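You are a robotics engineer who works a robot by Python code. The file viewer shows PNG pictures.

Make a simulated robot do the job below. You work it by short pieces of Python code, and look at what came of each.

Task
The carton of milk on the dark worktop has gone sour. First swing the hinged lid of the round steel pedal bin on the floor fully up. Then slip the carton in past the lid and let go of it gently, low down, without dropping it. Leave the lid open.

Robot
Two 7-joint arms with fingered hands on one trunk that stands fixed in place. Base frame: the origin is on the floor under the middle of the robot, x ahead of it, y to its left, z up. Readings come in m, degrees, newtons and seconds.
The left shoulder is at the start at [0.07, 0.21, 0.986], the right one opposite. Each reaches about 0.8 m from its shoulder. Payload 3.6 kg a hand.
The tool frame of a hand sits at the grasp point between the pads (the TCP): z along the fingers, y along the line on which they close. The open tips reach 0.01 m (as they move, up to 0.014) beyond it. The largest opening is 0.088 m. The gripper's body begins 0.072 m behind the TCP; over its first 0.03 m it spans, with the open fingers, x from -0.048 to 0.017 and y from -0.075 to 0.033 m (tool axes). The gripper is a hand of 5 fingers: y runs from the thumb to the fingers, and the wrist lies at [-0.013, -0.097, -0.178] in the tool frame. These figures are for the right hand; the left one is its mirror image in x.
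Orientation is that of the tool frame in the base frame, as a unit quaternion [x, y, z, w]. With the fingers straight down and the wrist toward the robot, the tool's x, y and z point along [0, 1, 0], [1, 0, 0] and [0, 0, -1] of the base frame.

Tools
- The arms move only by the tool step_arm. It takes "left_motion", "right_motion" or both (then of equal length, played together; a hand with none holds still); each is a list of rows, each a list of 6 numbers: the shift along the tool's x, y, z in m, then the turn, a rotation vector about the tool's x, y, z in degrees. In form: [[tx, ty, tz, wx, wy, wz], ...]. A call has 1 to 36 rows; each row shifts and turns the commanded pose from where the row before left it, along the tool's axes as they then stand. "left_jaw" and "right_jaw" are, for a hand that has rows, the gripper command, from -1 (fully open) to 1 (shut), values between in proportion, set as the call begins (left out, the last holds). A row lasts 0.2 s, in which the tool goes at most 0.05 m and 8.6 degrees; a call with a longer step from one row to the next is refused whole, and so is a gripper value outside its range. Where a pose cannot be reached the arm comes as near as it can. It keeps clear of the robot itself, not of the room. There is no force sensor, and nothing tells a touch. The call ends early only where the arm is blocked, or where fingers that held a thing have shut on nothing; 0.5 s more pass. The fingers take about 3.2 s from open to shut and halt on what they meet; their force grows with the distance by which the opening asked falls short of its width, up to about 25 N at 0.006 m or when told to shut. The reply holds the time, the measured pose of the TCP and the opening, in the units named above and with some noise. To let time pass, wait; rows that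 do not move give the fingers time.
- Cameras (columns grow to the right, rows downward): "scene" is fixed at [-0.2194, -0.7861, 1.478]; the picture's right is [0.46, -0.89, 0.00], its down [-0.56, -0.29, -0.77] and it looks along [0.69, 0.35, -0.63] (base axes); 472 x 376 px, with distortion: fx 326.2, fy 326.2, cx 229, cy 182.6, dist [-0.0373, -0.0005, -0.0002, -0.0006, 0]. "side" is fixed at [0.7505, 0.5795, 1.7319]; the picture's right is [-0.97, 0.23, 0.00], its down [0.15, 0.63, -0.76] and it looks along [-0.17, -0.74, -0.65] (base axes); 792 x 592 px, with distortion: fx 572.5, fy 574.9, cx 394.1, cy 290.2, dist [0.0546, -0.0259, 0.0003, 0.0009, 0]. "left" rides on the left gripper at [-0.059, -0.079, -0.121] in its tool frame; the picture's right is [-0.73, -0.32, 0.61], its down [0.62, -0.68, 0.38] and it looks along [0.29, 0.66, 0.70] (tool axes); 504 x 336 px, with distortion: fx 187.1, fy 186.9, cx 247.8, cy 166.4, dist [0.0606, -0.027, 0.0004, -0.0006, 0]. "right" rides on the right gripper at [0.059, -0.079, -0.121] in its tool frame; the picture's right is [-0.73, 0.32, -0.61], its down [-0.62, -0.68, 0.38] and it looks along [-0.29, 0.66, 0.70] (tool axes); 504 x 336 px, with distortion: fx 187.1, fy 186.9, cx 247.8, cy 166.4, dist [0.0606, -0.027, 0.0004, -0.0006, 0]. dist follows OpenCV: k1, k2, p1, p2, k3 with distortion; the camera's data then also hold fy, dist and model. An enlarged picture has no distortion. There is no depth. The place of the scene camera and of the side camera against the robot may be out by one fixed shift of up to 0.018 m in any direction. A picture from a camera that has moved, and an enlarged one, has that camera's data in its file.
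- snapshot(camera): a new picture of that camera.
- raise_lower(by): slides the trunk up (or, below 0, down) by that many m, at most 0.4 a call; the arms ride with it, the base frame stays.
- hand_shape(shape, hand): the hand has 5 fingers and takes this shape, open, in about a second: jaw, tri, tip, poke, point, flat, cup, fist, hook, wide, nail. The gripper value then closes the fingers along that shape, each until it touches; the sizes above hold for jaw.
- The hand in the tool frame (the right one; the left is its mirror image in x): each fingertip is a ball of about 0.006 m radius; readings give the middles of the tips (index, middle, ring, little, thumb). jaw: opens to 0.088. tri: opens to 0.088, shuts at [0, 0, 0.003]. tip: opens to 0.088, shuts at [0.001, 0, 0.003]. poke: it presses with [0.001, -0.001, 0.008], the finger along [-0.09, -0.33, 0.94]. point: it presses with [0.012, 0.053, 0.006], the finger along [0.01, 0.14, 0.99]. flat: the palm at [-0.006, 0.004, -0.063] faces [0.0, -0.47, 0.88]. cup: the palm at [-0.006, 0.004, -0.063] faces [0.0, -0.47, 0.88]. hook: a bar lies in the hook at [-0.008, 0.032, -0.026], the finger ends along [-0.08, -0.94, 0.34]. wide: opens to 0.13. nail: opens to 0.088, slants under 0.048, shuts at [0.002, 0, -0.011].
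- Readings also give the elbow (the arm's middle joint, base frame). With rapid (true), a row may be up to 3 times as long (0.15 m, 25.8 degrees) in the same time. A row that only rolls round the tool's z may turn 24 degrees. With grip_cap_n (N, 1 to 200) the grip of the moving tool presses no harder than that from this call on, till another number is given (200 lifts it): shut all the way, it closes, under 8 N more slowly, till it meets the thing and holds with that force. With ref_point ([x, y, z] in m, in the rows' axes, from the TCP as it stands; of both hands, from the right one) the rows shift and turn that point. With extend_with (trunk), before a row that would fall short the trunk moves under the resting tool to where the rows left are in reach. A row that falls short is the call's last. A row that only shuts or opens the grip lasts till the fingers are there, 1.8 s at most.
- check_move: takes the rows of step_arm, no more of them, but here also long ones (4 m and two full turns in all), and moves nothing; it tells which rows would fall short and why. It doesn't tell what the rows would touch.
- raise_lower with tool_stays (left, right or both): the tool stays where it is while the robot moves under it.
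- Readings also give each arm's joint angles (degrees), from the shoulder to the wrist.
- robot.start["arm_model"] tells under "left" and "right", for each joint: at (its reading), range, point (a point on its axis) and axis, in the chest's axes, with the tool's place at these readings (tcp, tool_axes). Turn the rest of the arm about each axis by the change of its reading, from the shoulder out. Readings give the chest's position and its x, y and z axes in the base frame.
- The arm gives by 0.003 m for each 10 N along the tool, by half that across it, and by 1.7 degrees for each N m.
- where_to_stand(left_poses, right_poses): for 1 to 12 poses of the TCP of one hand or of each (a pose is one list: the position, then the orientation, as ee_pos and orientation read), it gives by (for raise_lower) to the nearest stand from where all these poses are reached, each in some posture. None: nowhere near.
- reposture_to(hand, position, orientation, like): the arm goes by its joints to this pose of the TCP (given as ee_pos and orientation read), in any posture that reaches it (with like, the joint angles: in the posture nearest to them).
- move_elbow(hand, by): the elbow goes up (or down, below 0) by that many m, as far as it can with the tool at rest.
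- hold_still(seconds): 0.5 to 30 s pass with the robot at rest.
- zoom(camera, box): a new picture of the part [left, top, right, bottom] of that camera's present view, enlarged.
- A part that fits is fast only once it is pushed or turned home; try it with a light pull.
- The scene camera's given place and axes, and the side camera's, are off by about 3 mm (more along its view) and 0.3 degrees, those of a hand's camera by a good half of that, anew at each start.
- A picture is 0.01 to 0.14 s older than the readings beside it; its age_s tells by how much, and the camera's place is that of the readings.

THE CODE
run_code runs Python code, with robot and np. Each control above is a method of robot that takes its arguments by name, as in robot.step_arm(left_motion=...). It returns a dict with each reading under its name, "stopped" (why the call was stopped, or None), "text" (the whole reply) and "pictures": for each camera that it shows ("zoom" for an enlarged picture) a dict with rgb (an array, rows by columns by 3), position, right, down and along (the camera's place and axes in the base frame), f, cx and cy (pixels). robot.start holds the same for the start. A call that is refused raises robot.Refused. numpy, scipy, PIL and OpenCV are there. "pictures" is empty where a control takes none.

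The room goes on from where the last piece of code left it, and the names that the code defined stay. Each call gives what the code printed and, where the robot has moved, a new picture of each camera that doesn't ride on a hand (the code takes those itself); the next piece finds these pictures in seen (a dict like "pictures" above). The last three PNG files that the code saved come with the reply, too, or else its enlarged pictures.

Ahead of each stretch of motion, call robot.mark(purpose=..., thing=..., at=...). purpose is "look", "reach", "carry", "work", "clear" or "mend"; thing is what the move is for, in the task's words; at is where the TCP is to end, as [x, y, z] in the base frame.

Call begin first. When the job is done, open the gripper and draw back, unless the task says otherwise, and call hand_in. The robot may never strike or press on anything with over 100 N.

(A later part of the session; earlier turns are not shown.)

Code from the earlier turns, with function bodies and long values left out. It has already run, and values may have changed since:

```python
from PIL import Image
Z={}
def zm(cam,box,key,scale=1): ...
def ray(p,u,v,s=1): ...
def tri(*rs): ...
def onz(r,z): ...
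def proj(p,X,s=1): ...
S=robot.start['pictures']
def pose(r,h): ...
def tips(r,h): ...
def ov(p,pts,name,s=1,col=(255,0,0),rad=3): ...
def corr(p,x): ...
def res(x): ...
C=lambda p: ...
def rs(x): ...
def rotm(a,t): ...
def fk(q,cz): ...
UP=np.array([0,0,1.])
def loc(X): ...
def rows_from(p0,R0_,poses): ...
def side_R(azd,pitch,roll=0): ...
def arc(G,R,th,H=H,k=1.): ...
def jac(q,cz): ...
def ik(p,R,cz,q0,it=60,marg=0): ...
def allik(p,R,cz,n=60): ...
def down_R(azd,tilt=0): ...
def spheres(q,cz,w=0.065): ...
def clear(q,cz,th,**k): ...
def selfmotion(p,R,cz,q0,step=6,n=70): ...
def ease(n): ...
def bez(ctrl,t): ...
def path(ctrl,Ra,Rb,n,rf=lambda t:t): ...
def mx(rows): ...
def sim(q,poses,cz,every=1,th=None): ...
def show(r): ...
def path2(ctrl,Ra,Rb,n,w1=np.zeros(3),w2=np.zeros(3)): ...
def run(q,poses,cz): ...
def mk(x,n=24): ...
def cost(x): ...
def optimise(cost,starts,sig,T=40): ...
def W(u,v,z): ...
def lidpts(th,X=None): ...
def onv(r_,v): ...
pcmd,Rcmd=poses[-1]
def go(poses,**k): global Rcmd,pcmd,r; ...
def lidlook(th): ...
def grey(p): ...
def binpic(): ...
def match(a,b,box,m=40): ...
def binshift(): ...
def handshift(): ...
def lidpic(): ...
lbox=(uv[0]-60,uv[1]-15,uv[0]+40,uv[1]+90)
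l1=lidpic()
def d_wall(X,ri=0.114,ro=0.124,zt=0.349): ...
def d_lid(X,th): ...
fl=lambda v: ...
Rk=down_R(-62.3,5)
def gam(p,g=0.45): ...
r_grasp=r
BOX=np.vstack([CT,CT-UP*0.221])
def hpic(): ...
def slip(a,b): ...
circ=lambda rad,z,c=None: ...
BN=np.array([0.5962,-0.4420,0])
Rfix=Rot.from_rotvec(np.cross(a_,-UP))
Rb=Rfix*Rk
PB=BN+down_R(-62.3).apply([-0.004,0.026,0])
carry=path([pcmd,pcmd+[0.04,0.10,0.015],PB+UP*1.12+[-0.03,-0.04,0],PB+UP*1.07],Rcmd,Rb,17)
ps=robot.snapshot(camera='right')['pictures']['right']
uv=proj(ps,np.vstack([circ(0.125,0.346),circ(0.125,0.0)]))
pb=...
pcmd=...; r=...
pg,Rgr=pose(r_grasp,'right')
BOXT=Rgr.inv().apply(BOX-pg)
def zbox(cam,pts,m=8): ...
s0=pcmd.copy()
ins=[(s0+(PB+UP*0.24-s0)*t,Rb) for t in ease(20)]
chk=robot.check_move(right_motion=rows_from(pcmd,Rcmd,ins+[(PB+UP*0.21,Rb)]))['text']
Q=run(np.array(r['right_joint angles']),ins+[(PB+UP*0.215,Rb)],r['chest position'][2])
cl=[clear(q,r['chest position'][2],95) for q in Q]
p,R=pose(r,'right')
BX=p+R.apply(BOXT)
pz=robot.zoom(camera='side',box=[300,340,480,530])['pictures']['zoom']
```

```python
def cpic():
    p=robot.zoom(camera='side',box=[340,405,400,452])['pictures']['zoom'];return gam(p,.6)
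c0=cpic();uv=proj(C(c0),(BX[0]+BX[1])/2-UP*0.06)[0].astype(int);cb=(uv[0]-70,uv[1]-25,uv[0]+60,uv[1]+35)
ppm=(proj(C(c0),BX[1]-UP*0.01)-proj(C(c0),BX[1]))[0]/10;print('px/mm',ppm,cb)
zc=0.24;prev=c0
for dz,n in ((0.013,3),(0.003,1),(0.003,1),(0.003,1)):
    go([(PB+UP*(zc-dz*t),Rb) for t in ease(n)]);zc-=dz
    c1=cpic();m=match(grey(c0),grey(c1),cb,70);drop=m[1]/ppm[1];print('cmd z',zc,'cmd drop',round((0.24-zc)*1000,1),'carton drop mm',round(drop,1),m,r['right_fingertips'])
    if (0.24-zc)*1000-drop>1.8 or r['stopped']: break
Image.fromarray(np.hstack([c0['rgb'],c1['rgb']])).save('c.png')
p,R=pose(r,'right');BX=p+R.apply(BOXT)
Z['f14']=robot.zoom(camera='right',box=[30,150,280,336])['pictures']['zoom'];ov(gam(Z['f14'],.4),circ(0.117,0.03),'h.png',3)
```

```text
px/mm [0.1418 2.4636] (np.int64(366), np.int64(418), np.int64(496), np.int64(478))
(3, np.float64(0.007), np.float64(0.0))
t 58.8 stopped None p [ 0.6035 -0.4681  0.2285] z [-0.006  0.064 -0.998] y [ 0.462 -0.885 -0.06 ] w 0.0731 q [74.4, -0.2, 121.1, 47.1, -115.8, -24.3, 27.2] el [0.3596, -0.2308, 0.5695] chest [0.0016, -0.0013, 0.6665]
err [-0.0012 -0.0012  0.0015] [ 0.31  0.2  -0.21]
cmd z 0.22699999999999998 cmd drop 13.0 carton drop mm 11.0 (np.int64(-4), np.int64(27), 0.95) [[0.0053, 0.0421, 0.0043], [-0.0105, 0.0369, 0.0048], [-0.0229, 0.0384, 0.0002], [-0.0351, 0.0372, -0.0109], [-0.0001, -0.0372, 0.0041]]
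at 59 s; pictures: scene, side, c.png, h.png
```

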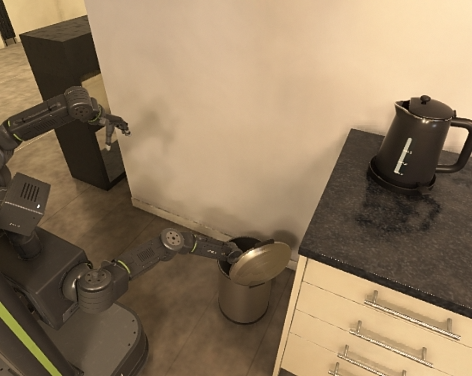

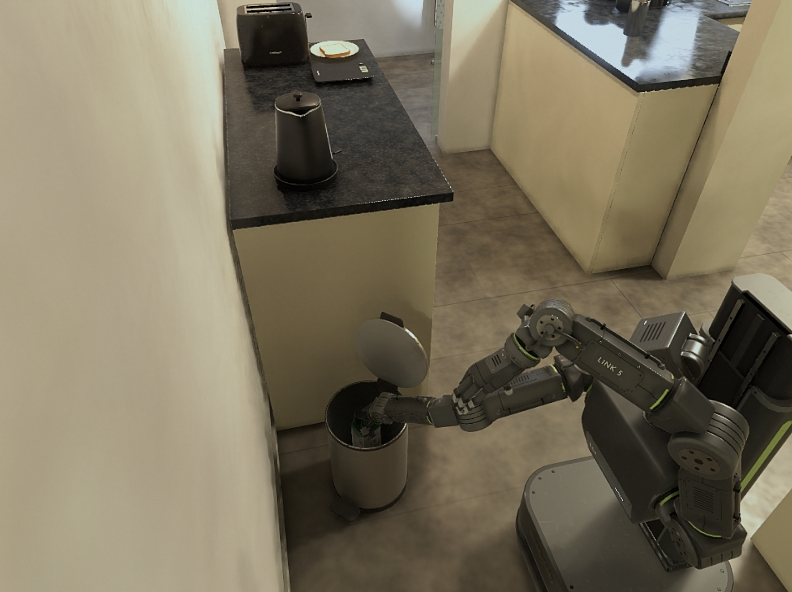

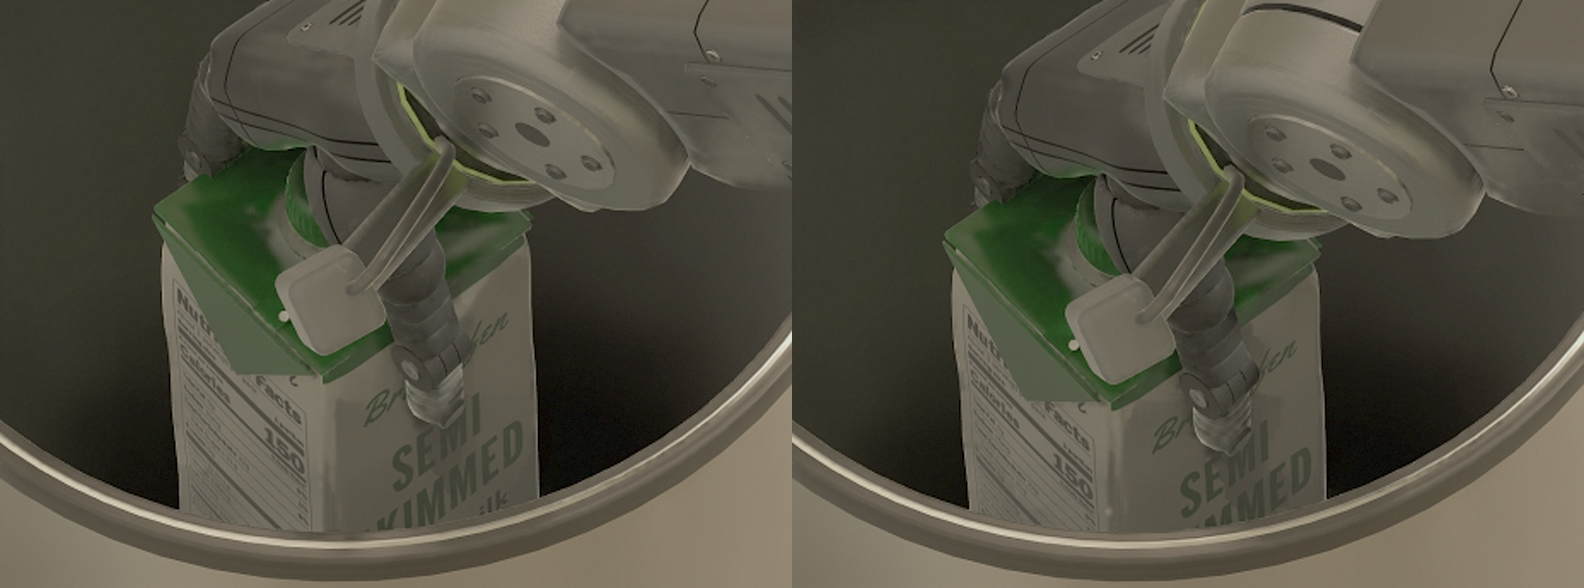

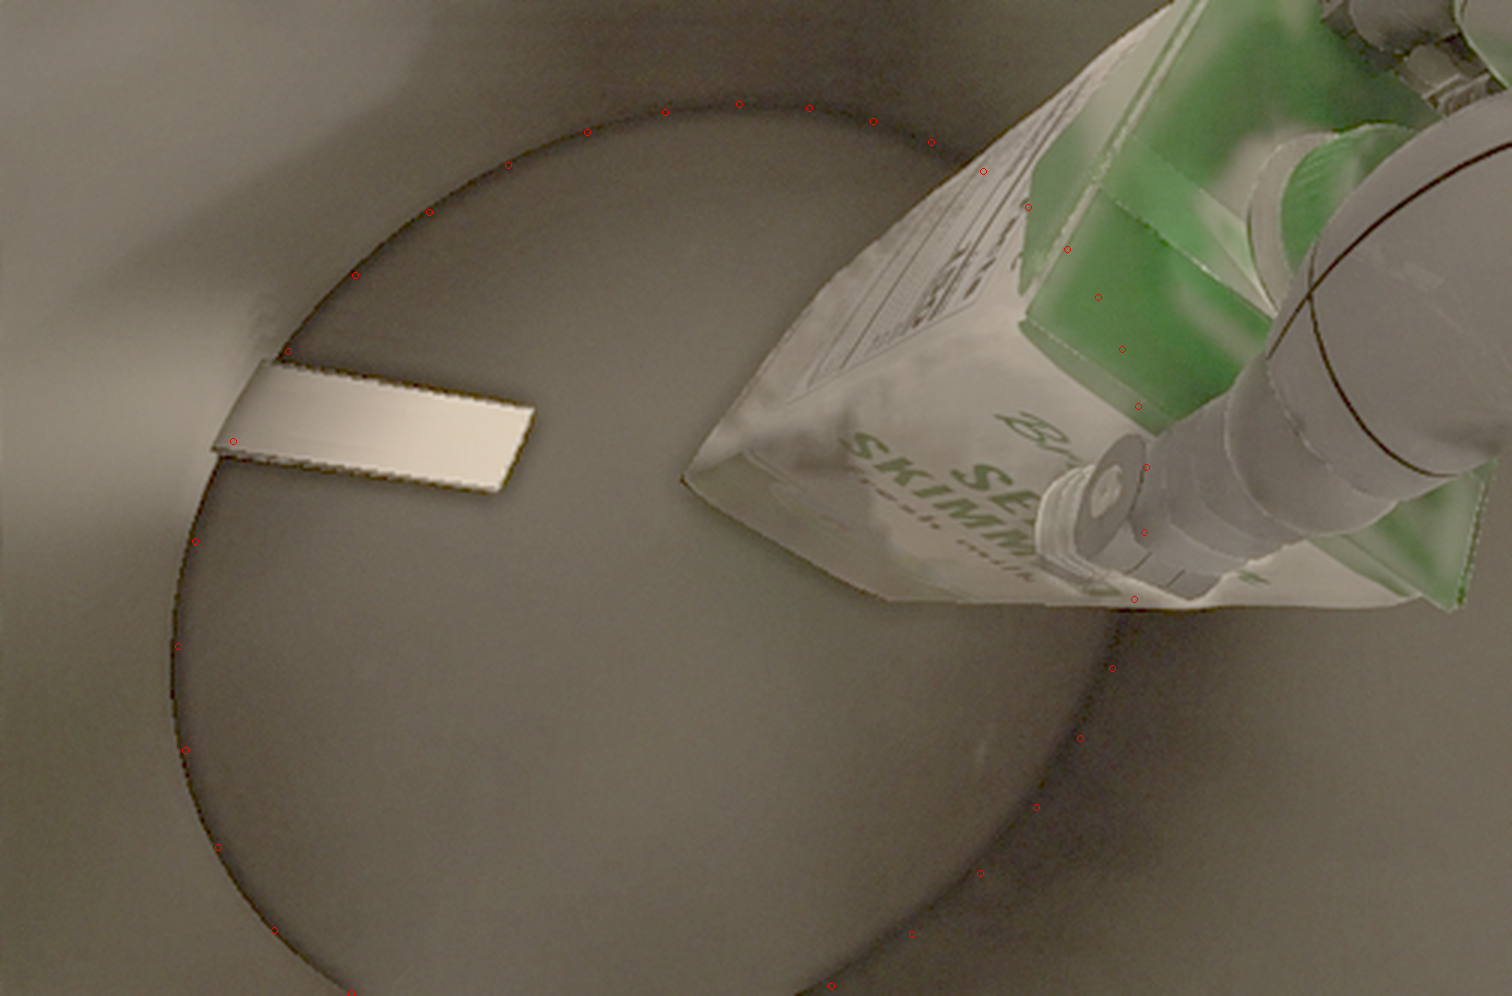

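```python
go([(PB+UP*(zc-0.0025),Rb)]);zc-=0.0025
c2=cpic();m=match(grey(c0),grey(c2),cb,70);print('cmd drop',round((0.24-zc)*1000,1),'carton drop mm',round(m[1]/ppm[1],1),m,r['right_fingertips'],binshift())
print(clear(np.array(r['right_joint angles']),r['chest position'][2],95,w=0.088))
Image.fromarray(np.hstack([c1['rgb'],c2['rgb']])).save('c.png')
Z['f15']=robot.zoom(camera='right',box=[30,150,280,336])['pictures']['zoom'];ov(gam(Z['f15'],.4),circ(0.117,0.033),'h.png',3)
```

```text
(1, np.float64(0.003), np.float64(0.0))
t 59.3 stopped None p [ 0.6023 -0.4687  0.2264] z [-0.005  0.063 -0.998] y [ 0.466 -0.883 -0.058] w 0.0731 q [74.2, -0.2, 121.1, 47.0, -115.7, -24.2, 27.3] el [0.3642, -0.2349, 0.5692] chest [0.0016, -0.0012, 0.6665]
err [-0.0024 -0.0018  0.0019] [0.2  0.17 0.04]
cmd drop 15.5 carton drop mm 13.0 (np.int64(-2), np.int64(32), 0.93) [[0.0053, 0.0421, 0.0043], [-0.0105, 0.0369, 0.0048], [-0.0229, 0.0384, 0.0002], [-0.0351, 0.0372, -0.0109], [-0.0001, -0.0372, 0.0041]] ((6, 3, 0.89), (10, 5, 0.97))
(np.float64(0.011), 'fing', np.float64(0.063), 'hand2')
at 59 s; pictures: scene, side, c.png, h.png
```

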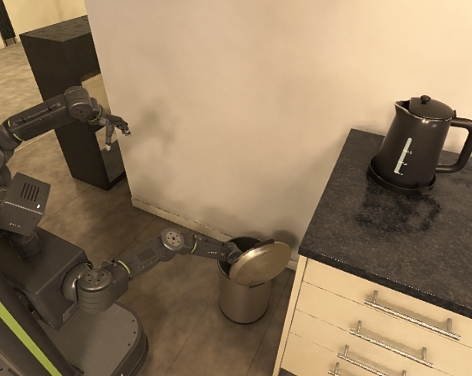

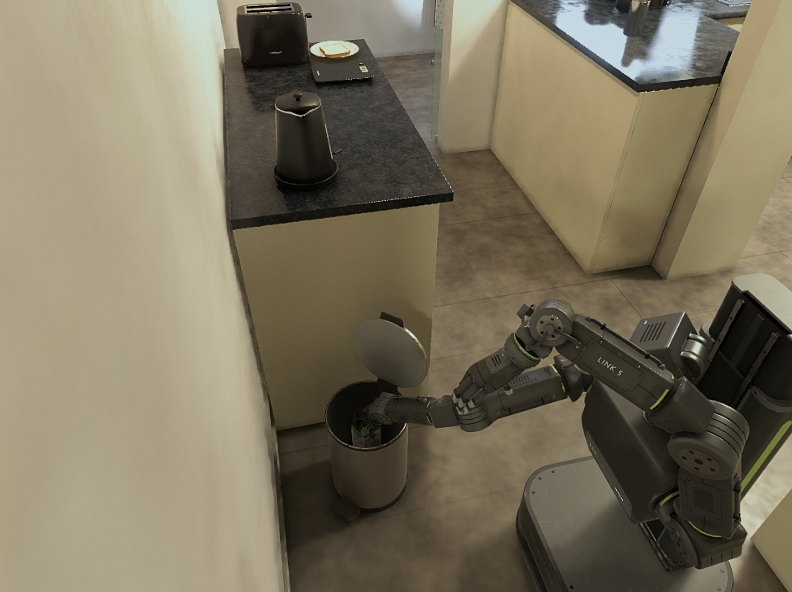

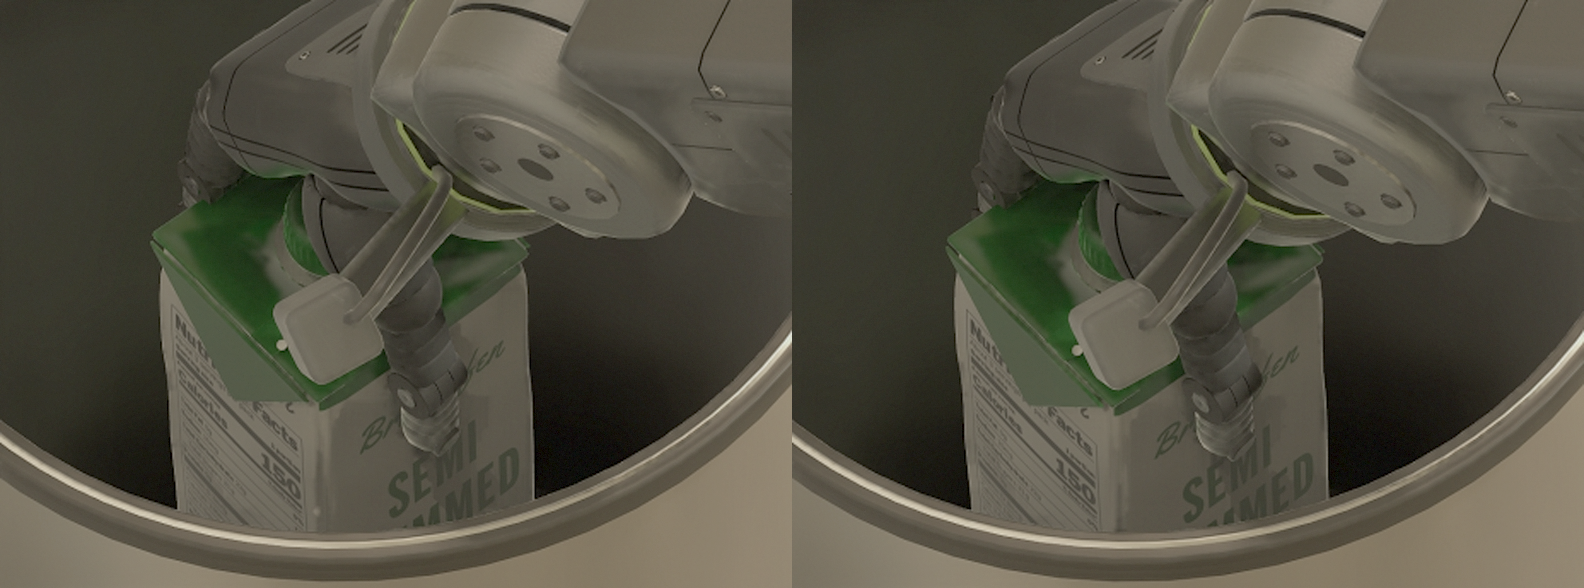

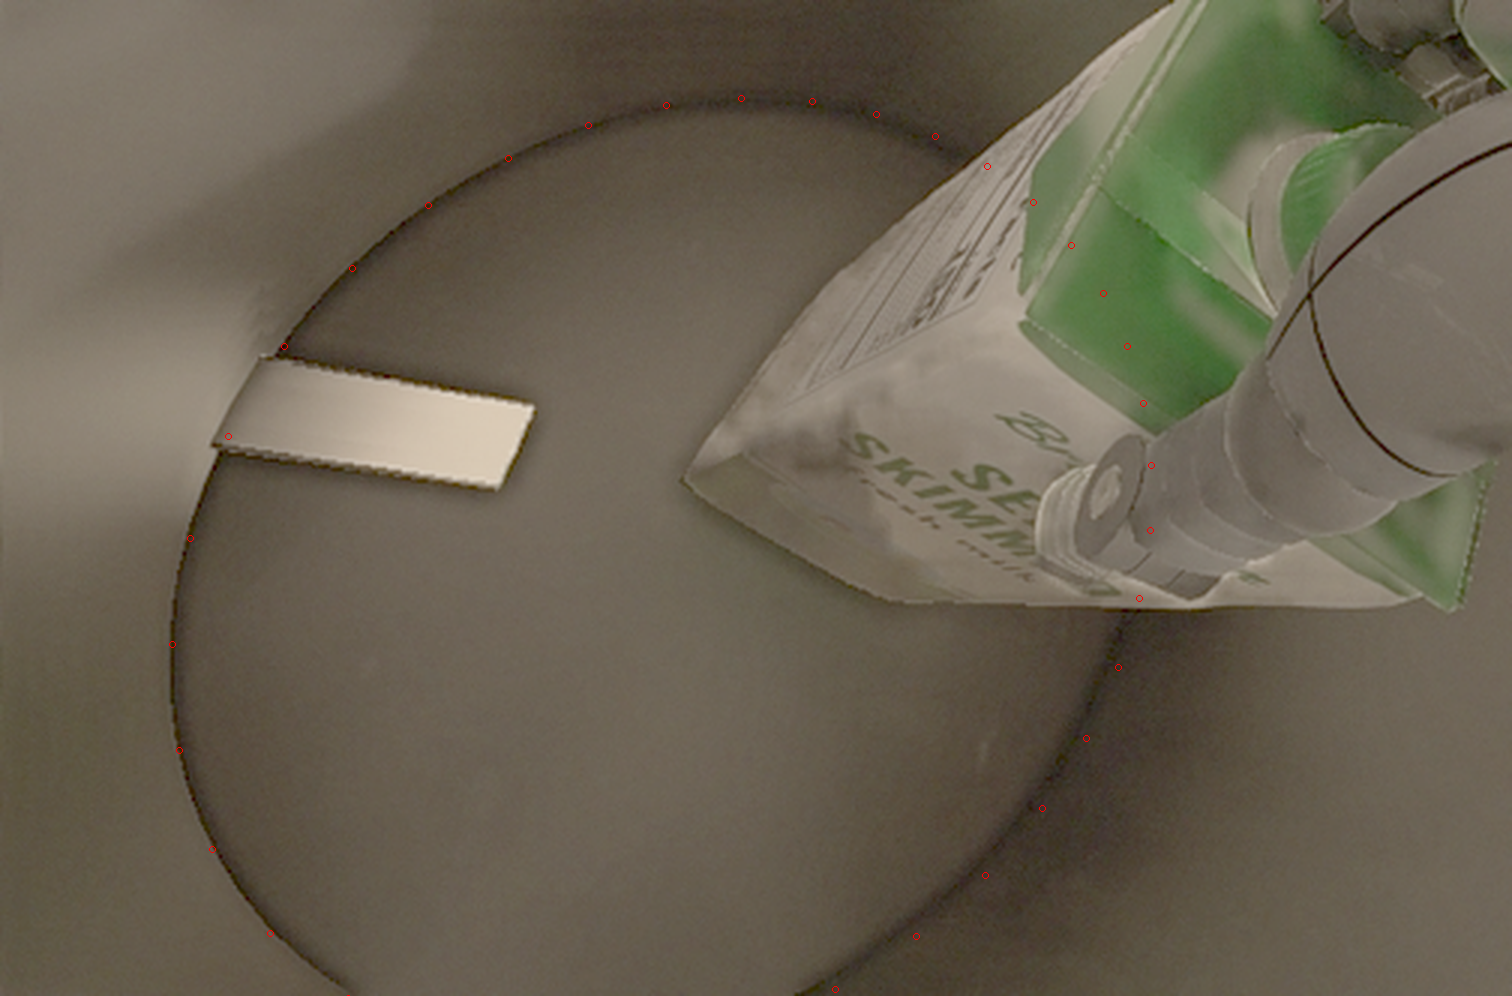

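```python
last=m[1];ft0=np.array(r['right_fingertips'])
for i in range(3):
    go([(PB+UP*(zc-0.003),Rb)]);zc-=0.003
    c3=cpic();m=match(grey(c0),grey(c3),cb,70);st=(m[1]-last)/ppm[1];last=m[1]
    f=robot.zoom(camera='right',box=[30,150,280,336])['pictures']['zoom']
    inhand=match(grey(gam(Z['f15'])),grey(gam(f)),(325,85,365,125),15)
    print('cmd z',round(zc,4),'step mm',round(st,1),m,'in hand',inhand,'tips',np.abs(np.array(r['right_fingertips'])-ft0).max())
    if st<1.3 or r['stopped'] or max(abs(inhand[0]),abs(inhand[1]))>=3: break
Z['f16']=f;ov(gam(f,.4),circ(0.117,0.03),'h.png',3);Image.fromarray(np.hstack([c2['rgb'],c3['rgb']])).save('c.png');print(binshift())
```

```text
(1, np.float64(0.003), np.float64(0.0))
t 59.8 stopped None p [ 0.6021 -0.4668  0.2249] z [-0.005  0.063 -0.998] y [ 0.466 -0.883 -0.058] w 0.0731 q [73.7, -0.1, 120.9, 46.6, -115.7, -24.2, 27.7] el [0.3588, -0.2383, 0.5644] chest [0.0016, -0.0012, 0.6665]
err [-0.0026  0.0001  0.0034] [0.2  0.17 0.04]
cmd z 0.2215 step mm 2.8 (np.int64(0), np.int64(39), 0.92) in hand (0, 0, 1.0) tips 0.0017000000000000001
(1, np.float64(0.003), np.float64(0.0))
t 60.3 stopped None p [ 0.6044 -0.4663  0.2193] z [-0.005  0.063 -0.998] y [ 0.466 -0.883 -0.058] w 0.0731 q [72.6, 0.3, 120.0, 44.8, -115.9, -24.7, 29.3] el [0.3571, -0.2372, 0.5605] chest [0.0015, -0.0012, 0.6665]
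err [-0.0003  0.0006  0.0008] [0.2  0.17 0.04]
cmd z 0.2185 step mm 2.8 (np.int64(-3), np.int64(46), 0.74) in hand (0, 0, 1.0) tips 0.0007999999999999952
(1, np.float64(0.003), np.float64(0.0))
t 60.9 stopped None p [ 0.6021 -0.4682  0.2202] z [-0.005  0.063 -0.998] y [ 0.466 -0.883 -0.058] w 0.0728 q [72.1, 0.8, 119.5, 43.7, -116.1, -25.2, 29.9] el [0.3587, -0.2419, 0.5571] chest [0.0016, -0.0016, 0.6663]
err [-0.0026 -0.0013  0.0047] [0.2  0.17 0.04]
cmd z 0.2155 step mm -0.4 (np.int64(-5), np.int64(45), 0.85) in hand (0, 0, 1.0) tips 0.0016000000000000007
((6, 3, 0.9), (10, 5, 0.97))
at 61 s; pictures: scene, side, h.png, c.png
```

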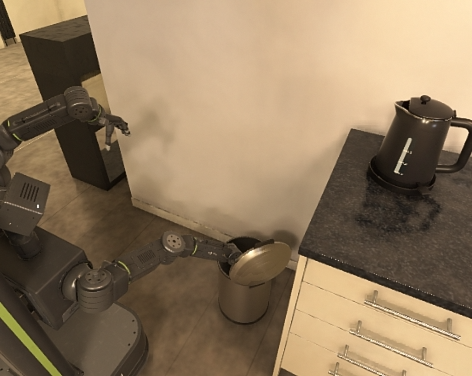

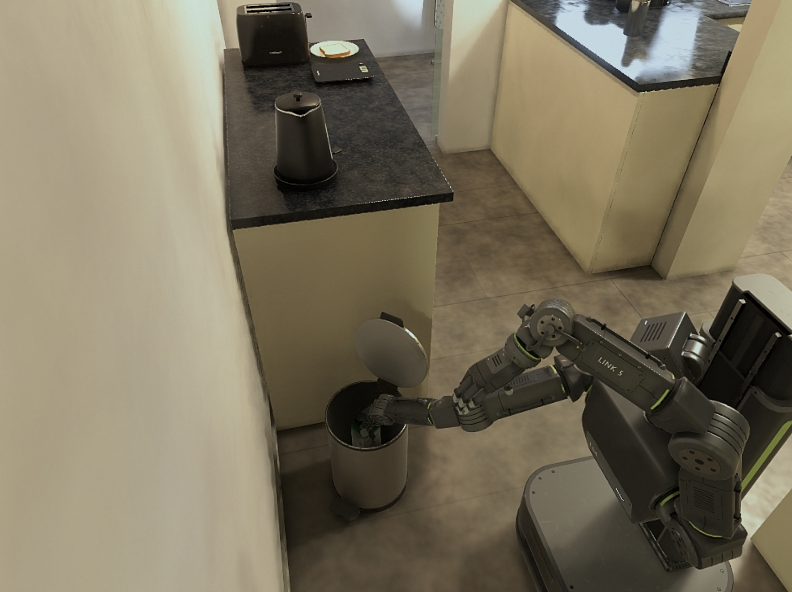

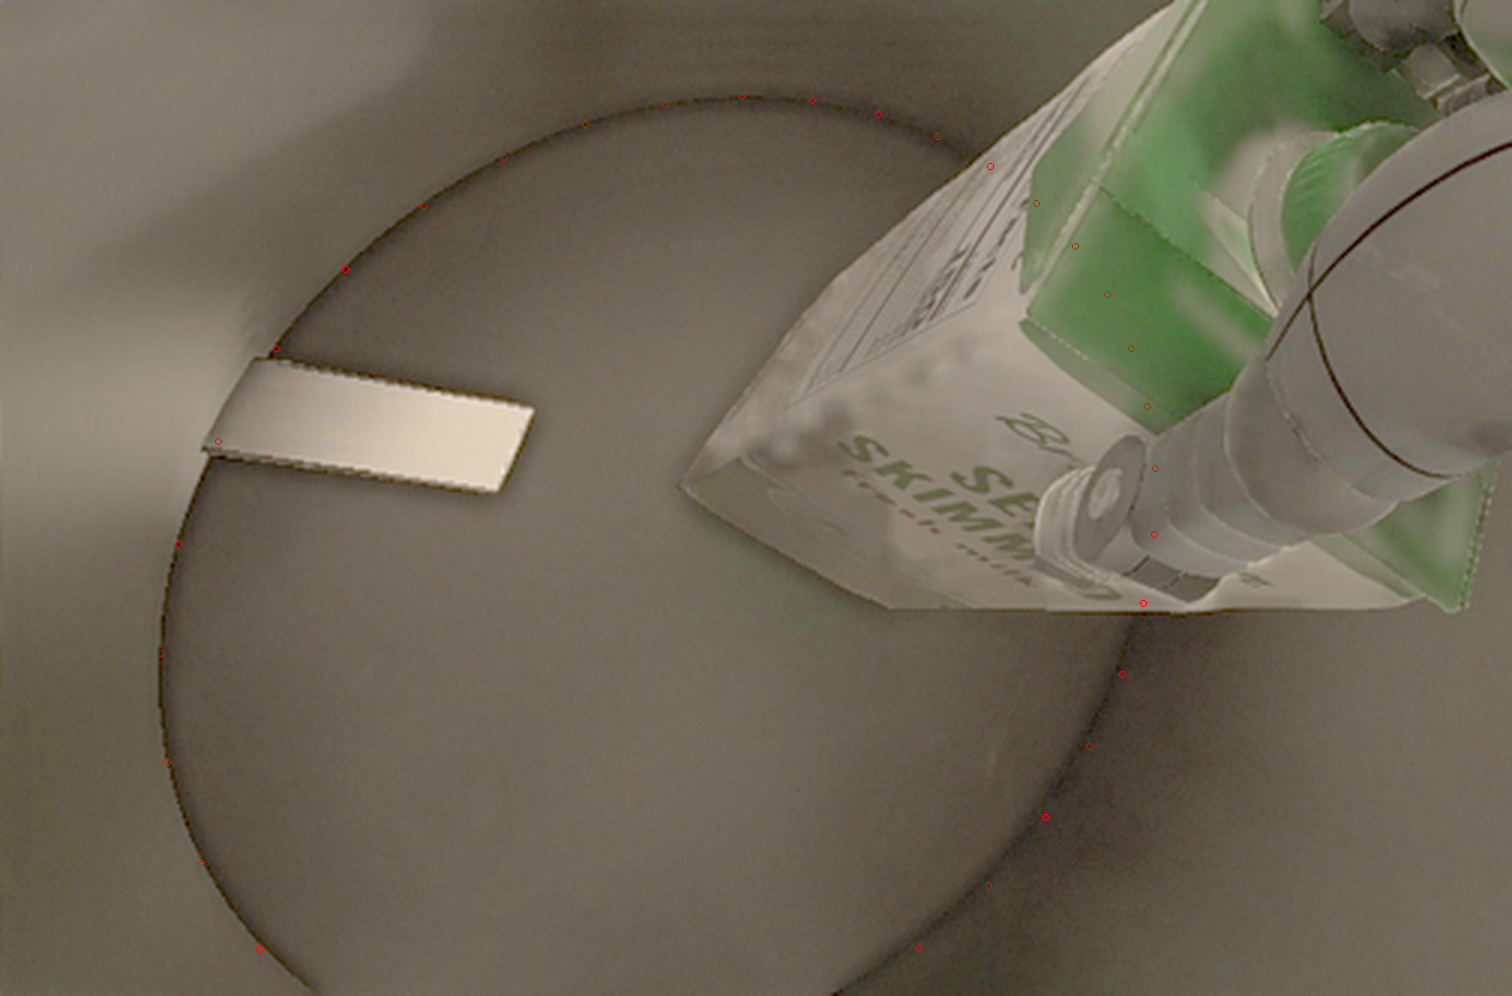

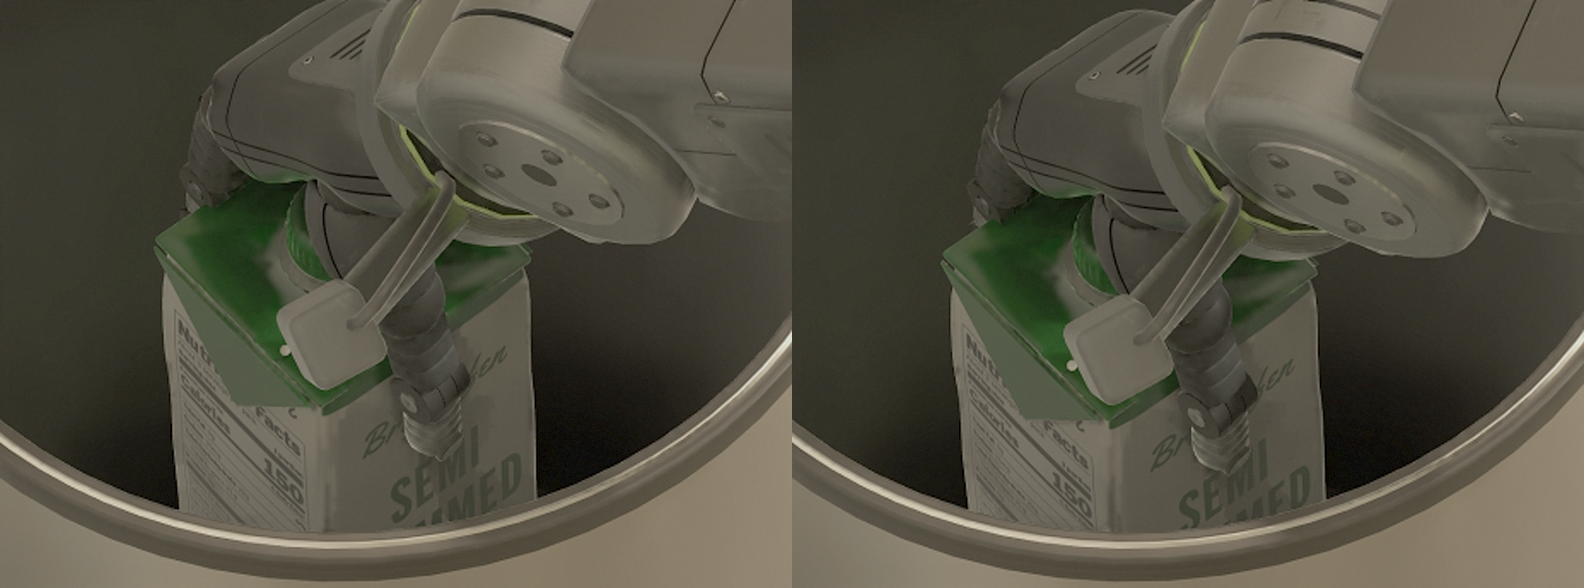

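```python
END=np.array([0.56,-0.33,0.62])
robot.mark(purpose='clear',thing='carton of milk',at=fl(END))
go([(pcmd,Rcmd)],right_jaw=-1);print(r['right_fingertips'])
c4=cpic();print(match(grey(c0),grey(c4),cb,70),binshift())
Image.fromarray(np.hstack([c3['rgb'],c4['rgb']])).save('c.png')
f=robot.zoom(camera='right',box=[60,110,340,320])['pictures']['zoom'];ov(gam(f,.4),tips(r,'right'),'h.png',3)
out=path([pcmd,pcmd+UP*0.12,pcmd+UP*0.24,pcmd+UP*0.34,END],Rb,Rb,19)
cz=r['chest position'][2];Q=run(np.array(r['right_joint angles']),out,cz)
for (p,R),q in zip(out,Q[1:]): print(p.round(3),clear(q,cz,95,w=0.088))
print(robot.check_move(right_motion=rows_from(pcmd,Rcmd,out))['text'])
```

```text
(1, np.float64(0.0), np.float64(0.0))
t 62.4 stopped None p [ 0.6044 -0.4688  0.2171] z [-0.005  0.063 -0.998] y [ 0.462 -0.885 -0.058] w 0.0862 q [71.6, 1.0, 119.0, 43.0, -116.2, -25.3, 30.7] el [0.3587, -0.2418, 0.5571] chest [0.0015, -0.0016, 0.6662]
err [-0.0003 -0.0019  0.0016] [ 0.2   0.18 -0.21]
[[0.0046, 0.0508, 0.0019], [-0.0096, 0.0496, 0.0024], [-0.0229, 0.0501, -0.0002], [-0.0364, 0.0464, -0.0157], [0.0004, -0.0519, 0.0004]]
(np.int64(-46), np.int64(-70), 0.61) ((6, 3, 0.9), (10, 5, 0.97))
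[ 0.605 -0.467  0.219] (np.float64(0.012), 'fing', np.float64(0.066), 'hand1')
[ 0.605 -0.467  0.229] (np.float64(0.012), 'fing', np.float64(0.066), 'hand2')
[ 0.605 -0.467  0.244] (np.float64(0.012), 'fing', np.float64(0.06), 'hand5')
[ 0.605 -0.467  0.266] (np.float64(0.012), 'fing', np.float64(0.052), 'hand5')
[ 0.605 -0.467  0.293] (np.float64(0.012), 'fing', np.float64(0.05), 'hand5')
[ 0.605 -0.467  0.323] (np.float64(0.013), 'fing', np.float64(0.045), 'fing')
[ 0.604 -0.466  0.357] (np.float64(0.027), 'fing', np.float64(0.046), 'fing')
[ 0.604 -0.464  0.392] (np.float64(0.047), 'fing', np.float64(0.05), 'fing')
[ 0.603 -0.461  0.428] (np.float64(0.079), 'fing', np.float64(0.054), 'fing')
[ 0.601 -0.455  0.463] (np.float64(0.113), 'fing', np.float64(0.06), 'fing')
[ 0.598 -0.446  0.496] (np.float64(0.147), 'fing', np.float64(0.067), 'fing')
[ 0.594 -0.434  0.525] (np.float64(0.179), 'fing', np.float64(0.076), 'fing')
[ 0.589 -0.418  0.551] (np.float64(0.201), 'fing', np.float64(0.086), 'fing')
[ 0.583 -0.399  0.573] (np.float64(0.22), 'fing', np.float64(0.097), 'fing')
[ 0.576 -0.379  0.591] (np.float64(0.236), 'fing', np.float64(0.109), 'fing')
[ 0.57  -0.36   0.604] (np.float64(0.25), 'fing', np.float64(0.121), 'fing')
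[ 0.565 -0.344  0.613] (np.float64(0.259), 'fing', np.float64(0.131), 'fing')
[ 0.561 -0.334  0.618] (np.float64(0.262), 'fing', np.float64(0.138), 'fing')
[ 0.56 -0.33  0.62] (np.float64(0.263), 'fing', np.float64(0.141), 'fing')
right hand would fall short: row 17, 18, 19 (row 17: the arm would meet the robot's body; short by 0.015 m and 0.0 degrees; another posture of the arm reaches the last pose; with extend_with the robot looks for a place from which the rows are in reach)
right fingertips at the last pose, as now bent (base frame): [[0.586, -0.374, 0.617], [0.572, -0.38, 0.615], [0.561, -0.386, 0.618], [0.548, -0.391, 0.634], [0.534, -0.286, 0.624]]
at 62 s; pictures: scene, side, c.png, h.png
```

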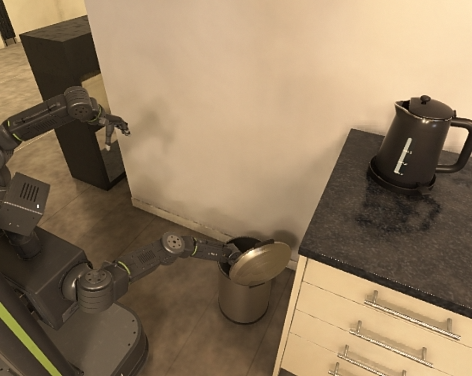

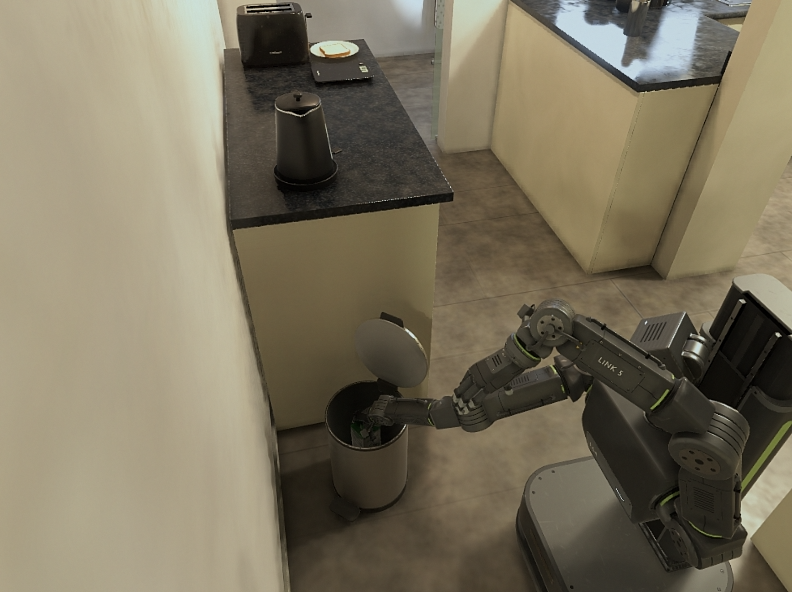

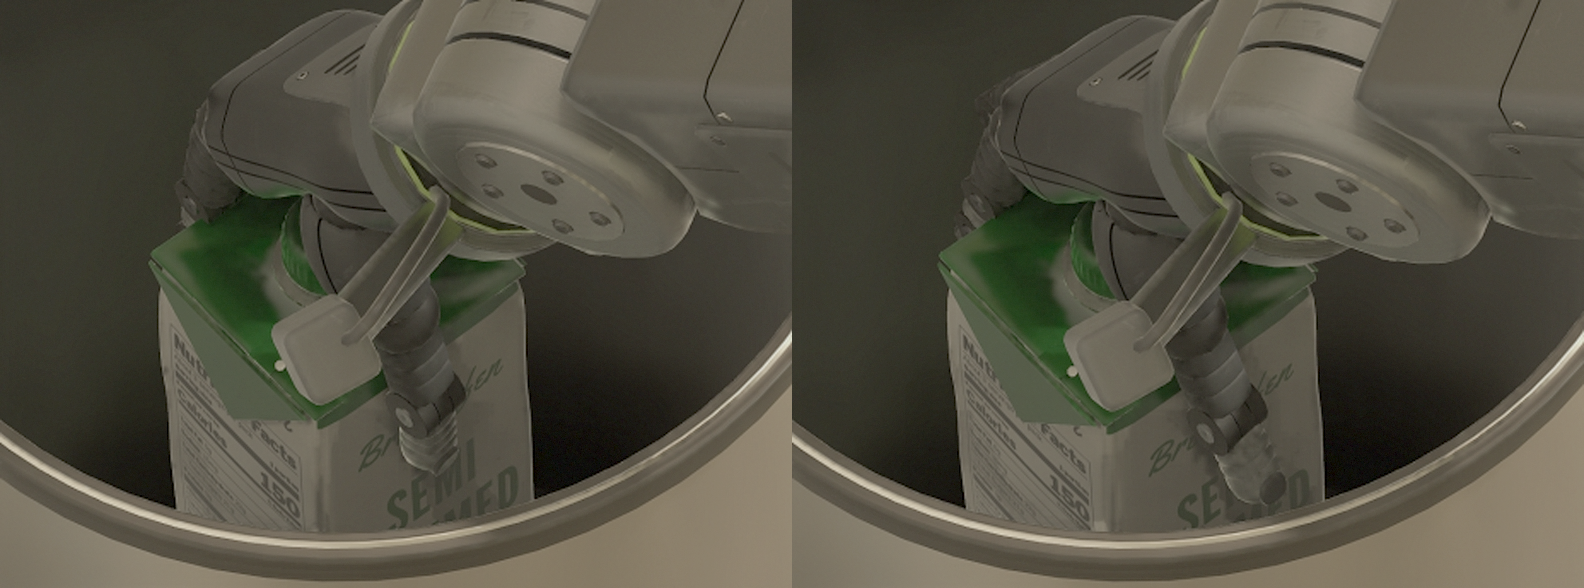

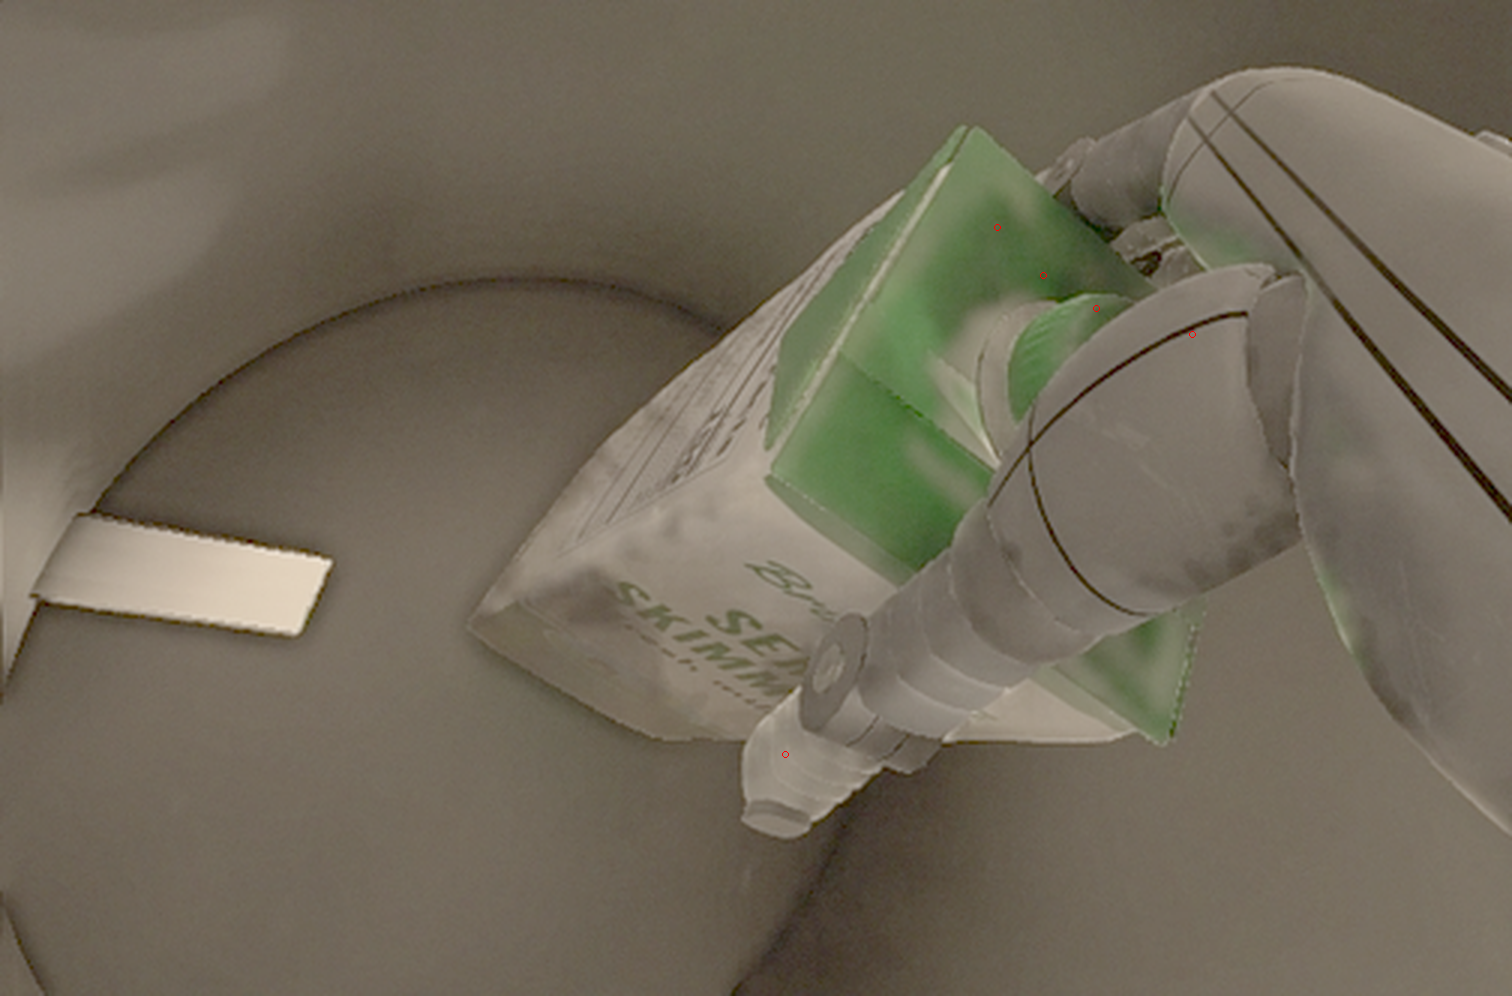

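```python
END=np.array([0.635,-0.435,0.66])
out=path([pcmd,pcmd+UP*0.12,pcmd+UP*0.24,pcmd+UP*0.35,END],Rb,Rb,19)
Q=run(np.array(r['right_joint angles']),out,cz);cl=[clear(q,cz,95,w=0.088) for q in Q];print(min(c[0] for c in cl),min(c[2] for c in cl),cl[-1])
chk=robot.check_move(right_motion=rows_from(pcmd,Rcmd,out))['text'];print(chk);assert chk.startswith('every')
robot.mark(purpose='clear',thing='carton of milk',at=fl(END))
go(out);print(binshift(),'lid',match(grey(l1),grey(lidpic()),lbox))
f=robot.zoom(camera='right',box=[60,140,330,336])['pictures']['zoom'];ov(gam(f,.55),lidpts(95),'h.png',3)
ps=robot.zoom(camera='scene',box=[210,228,296,296])['pictures']['zoom'];print('lid scene',match(grey(Z['sr']),grey(ps),(230,50,450,130),20))
Image.fromarray(np.hstack([Z['sr']['rgb'],ps['rgb']])).save('s.png')
```

```text
0.009 0.045 (np.float64(0.302), 'fing', np.float64(0.137), 'fing')
every row is in reach
right fingertips at the last pose, as now bent (base frame): [[0.661, -0.48, 0.657], [0.647, -0.486, 0.655], [0.636, -0.492, 0.658], [0.623, -0.496, 0.674], [0.609, -0.391, 0.664]]
(19, np.float64(0.038), np.float64(0.0))
t 67.4 stopped None p [ 0.6319 -0.4362  0.6606] z [-0.005  0.063 -0.998] y [ 0.464 -0.884 -0.058] w 0.0841 q [128.9, -2.2, 135.0, 54.5, -162.7, -56.3, 35.1] el [0.3241, -0.2207, 0.8437] chest [0.0014, -0.0016, 0.6656]
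err [-0.0031 -0.0012  0.0006] [ 0.19  0.17 -0.1 ]
((6, 3, 0.84), (10, 5, 0.97)) lid (np.int64(40), np.int64(14), 0.63)
lid scene (0, 0, 1.0)
at 67 s; pictures: scene, side, h.png, s.png
```

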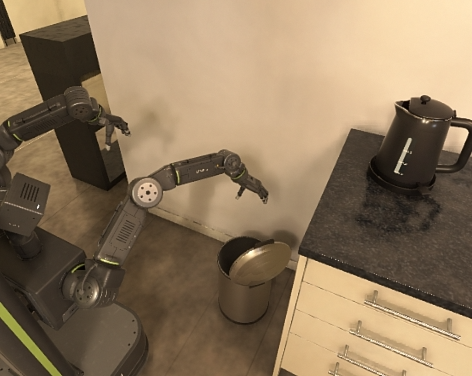

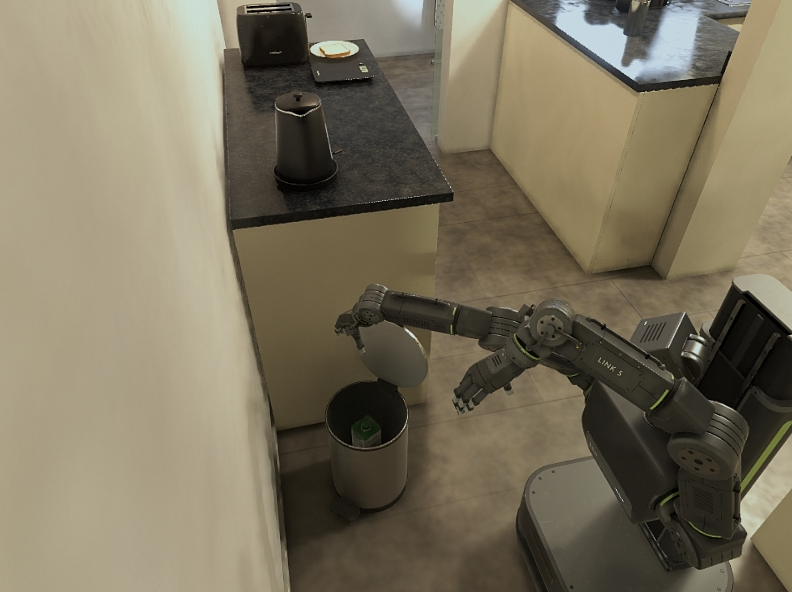

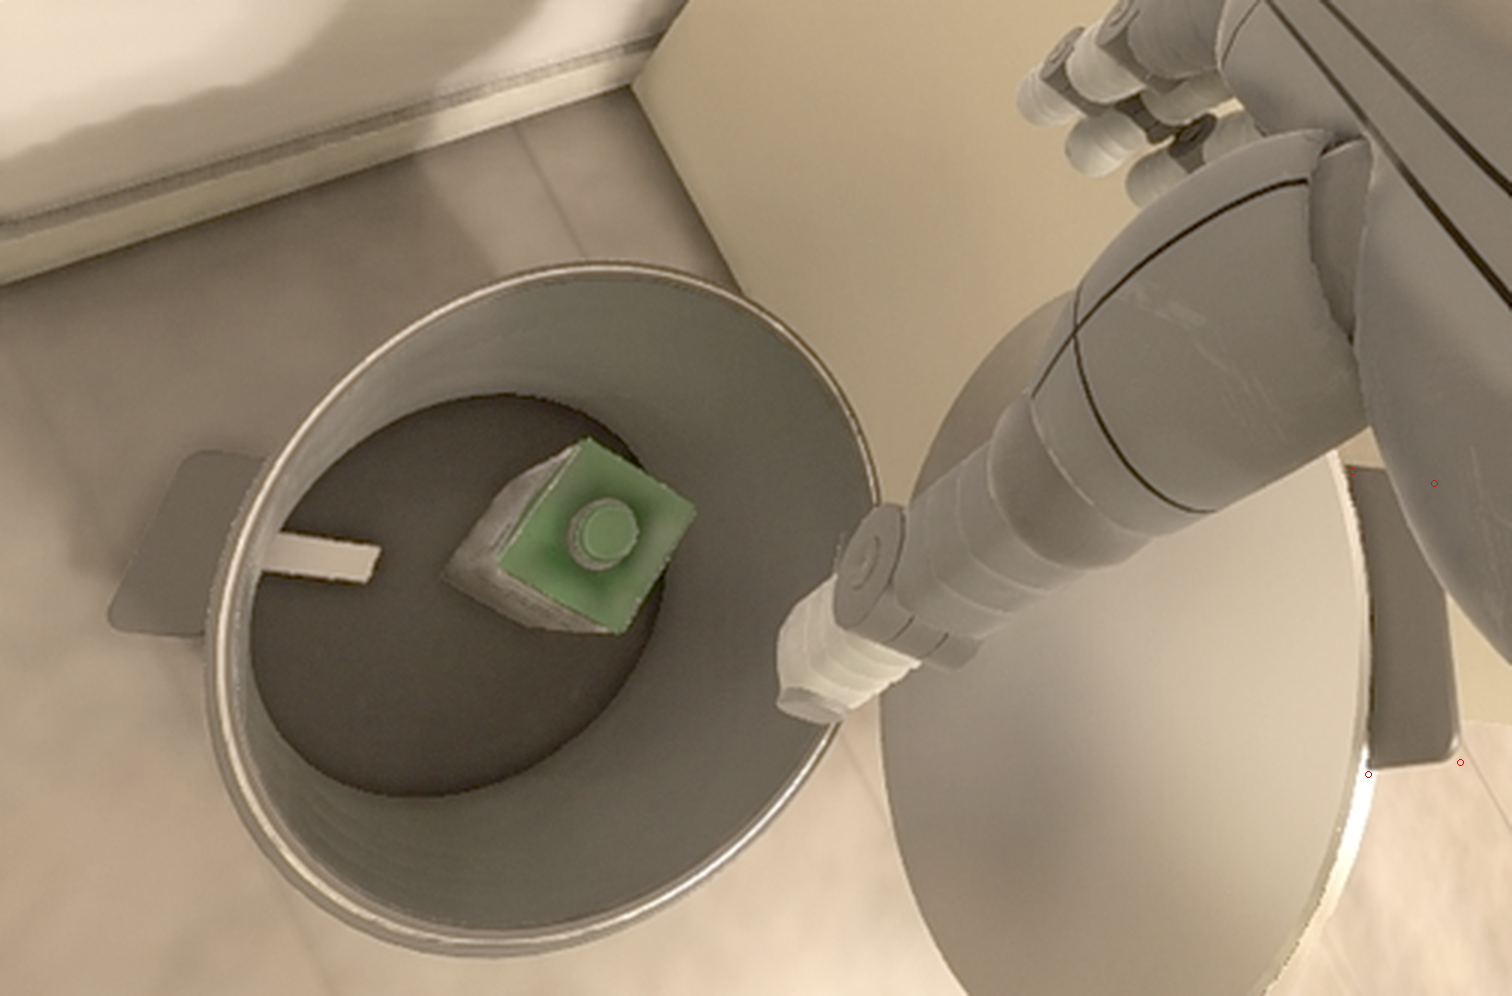

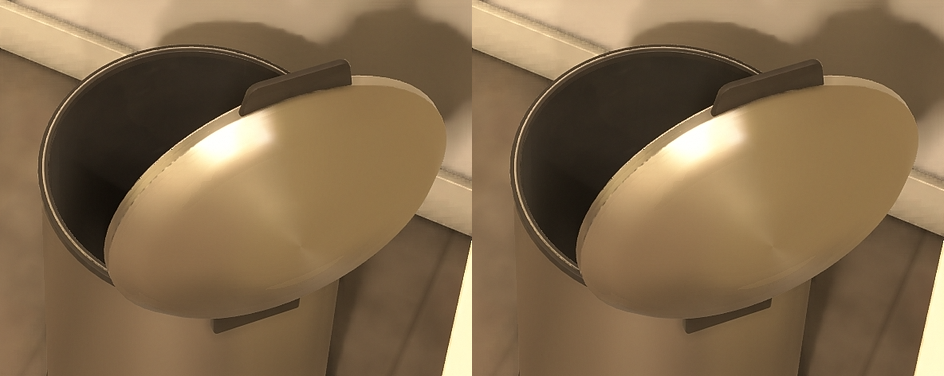

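Request:
hand_in()

```text
Handed in.
```

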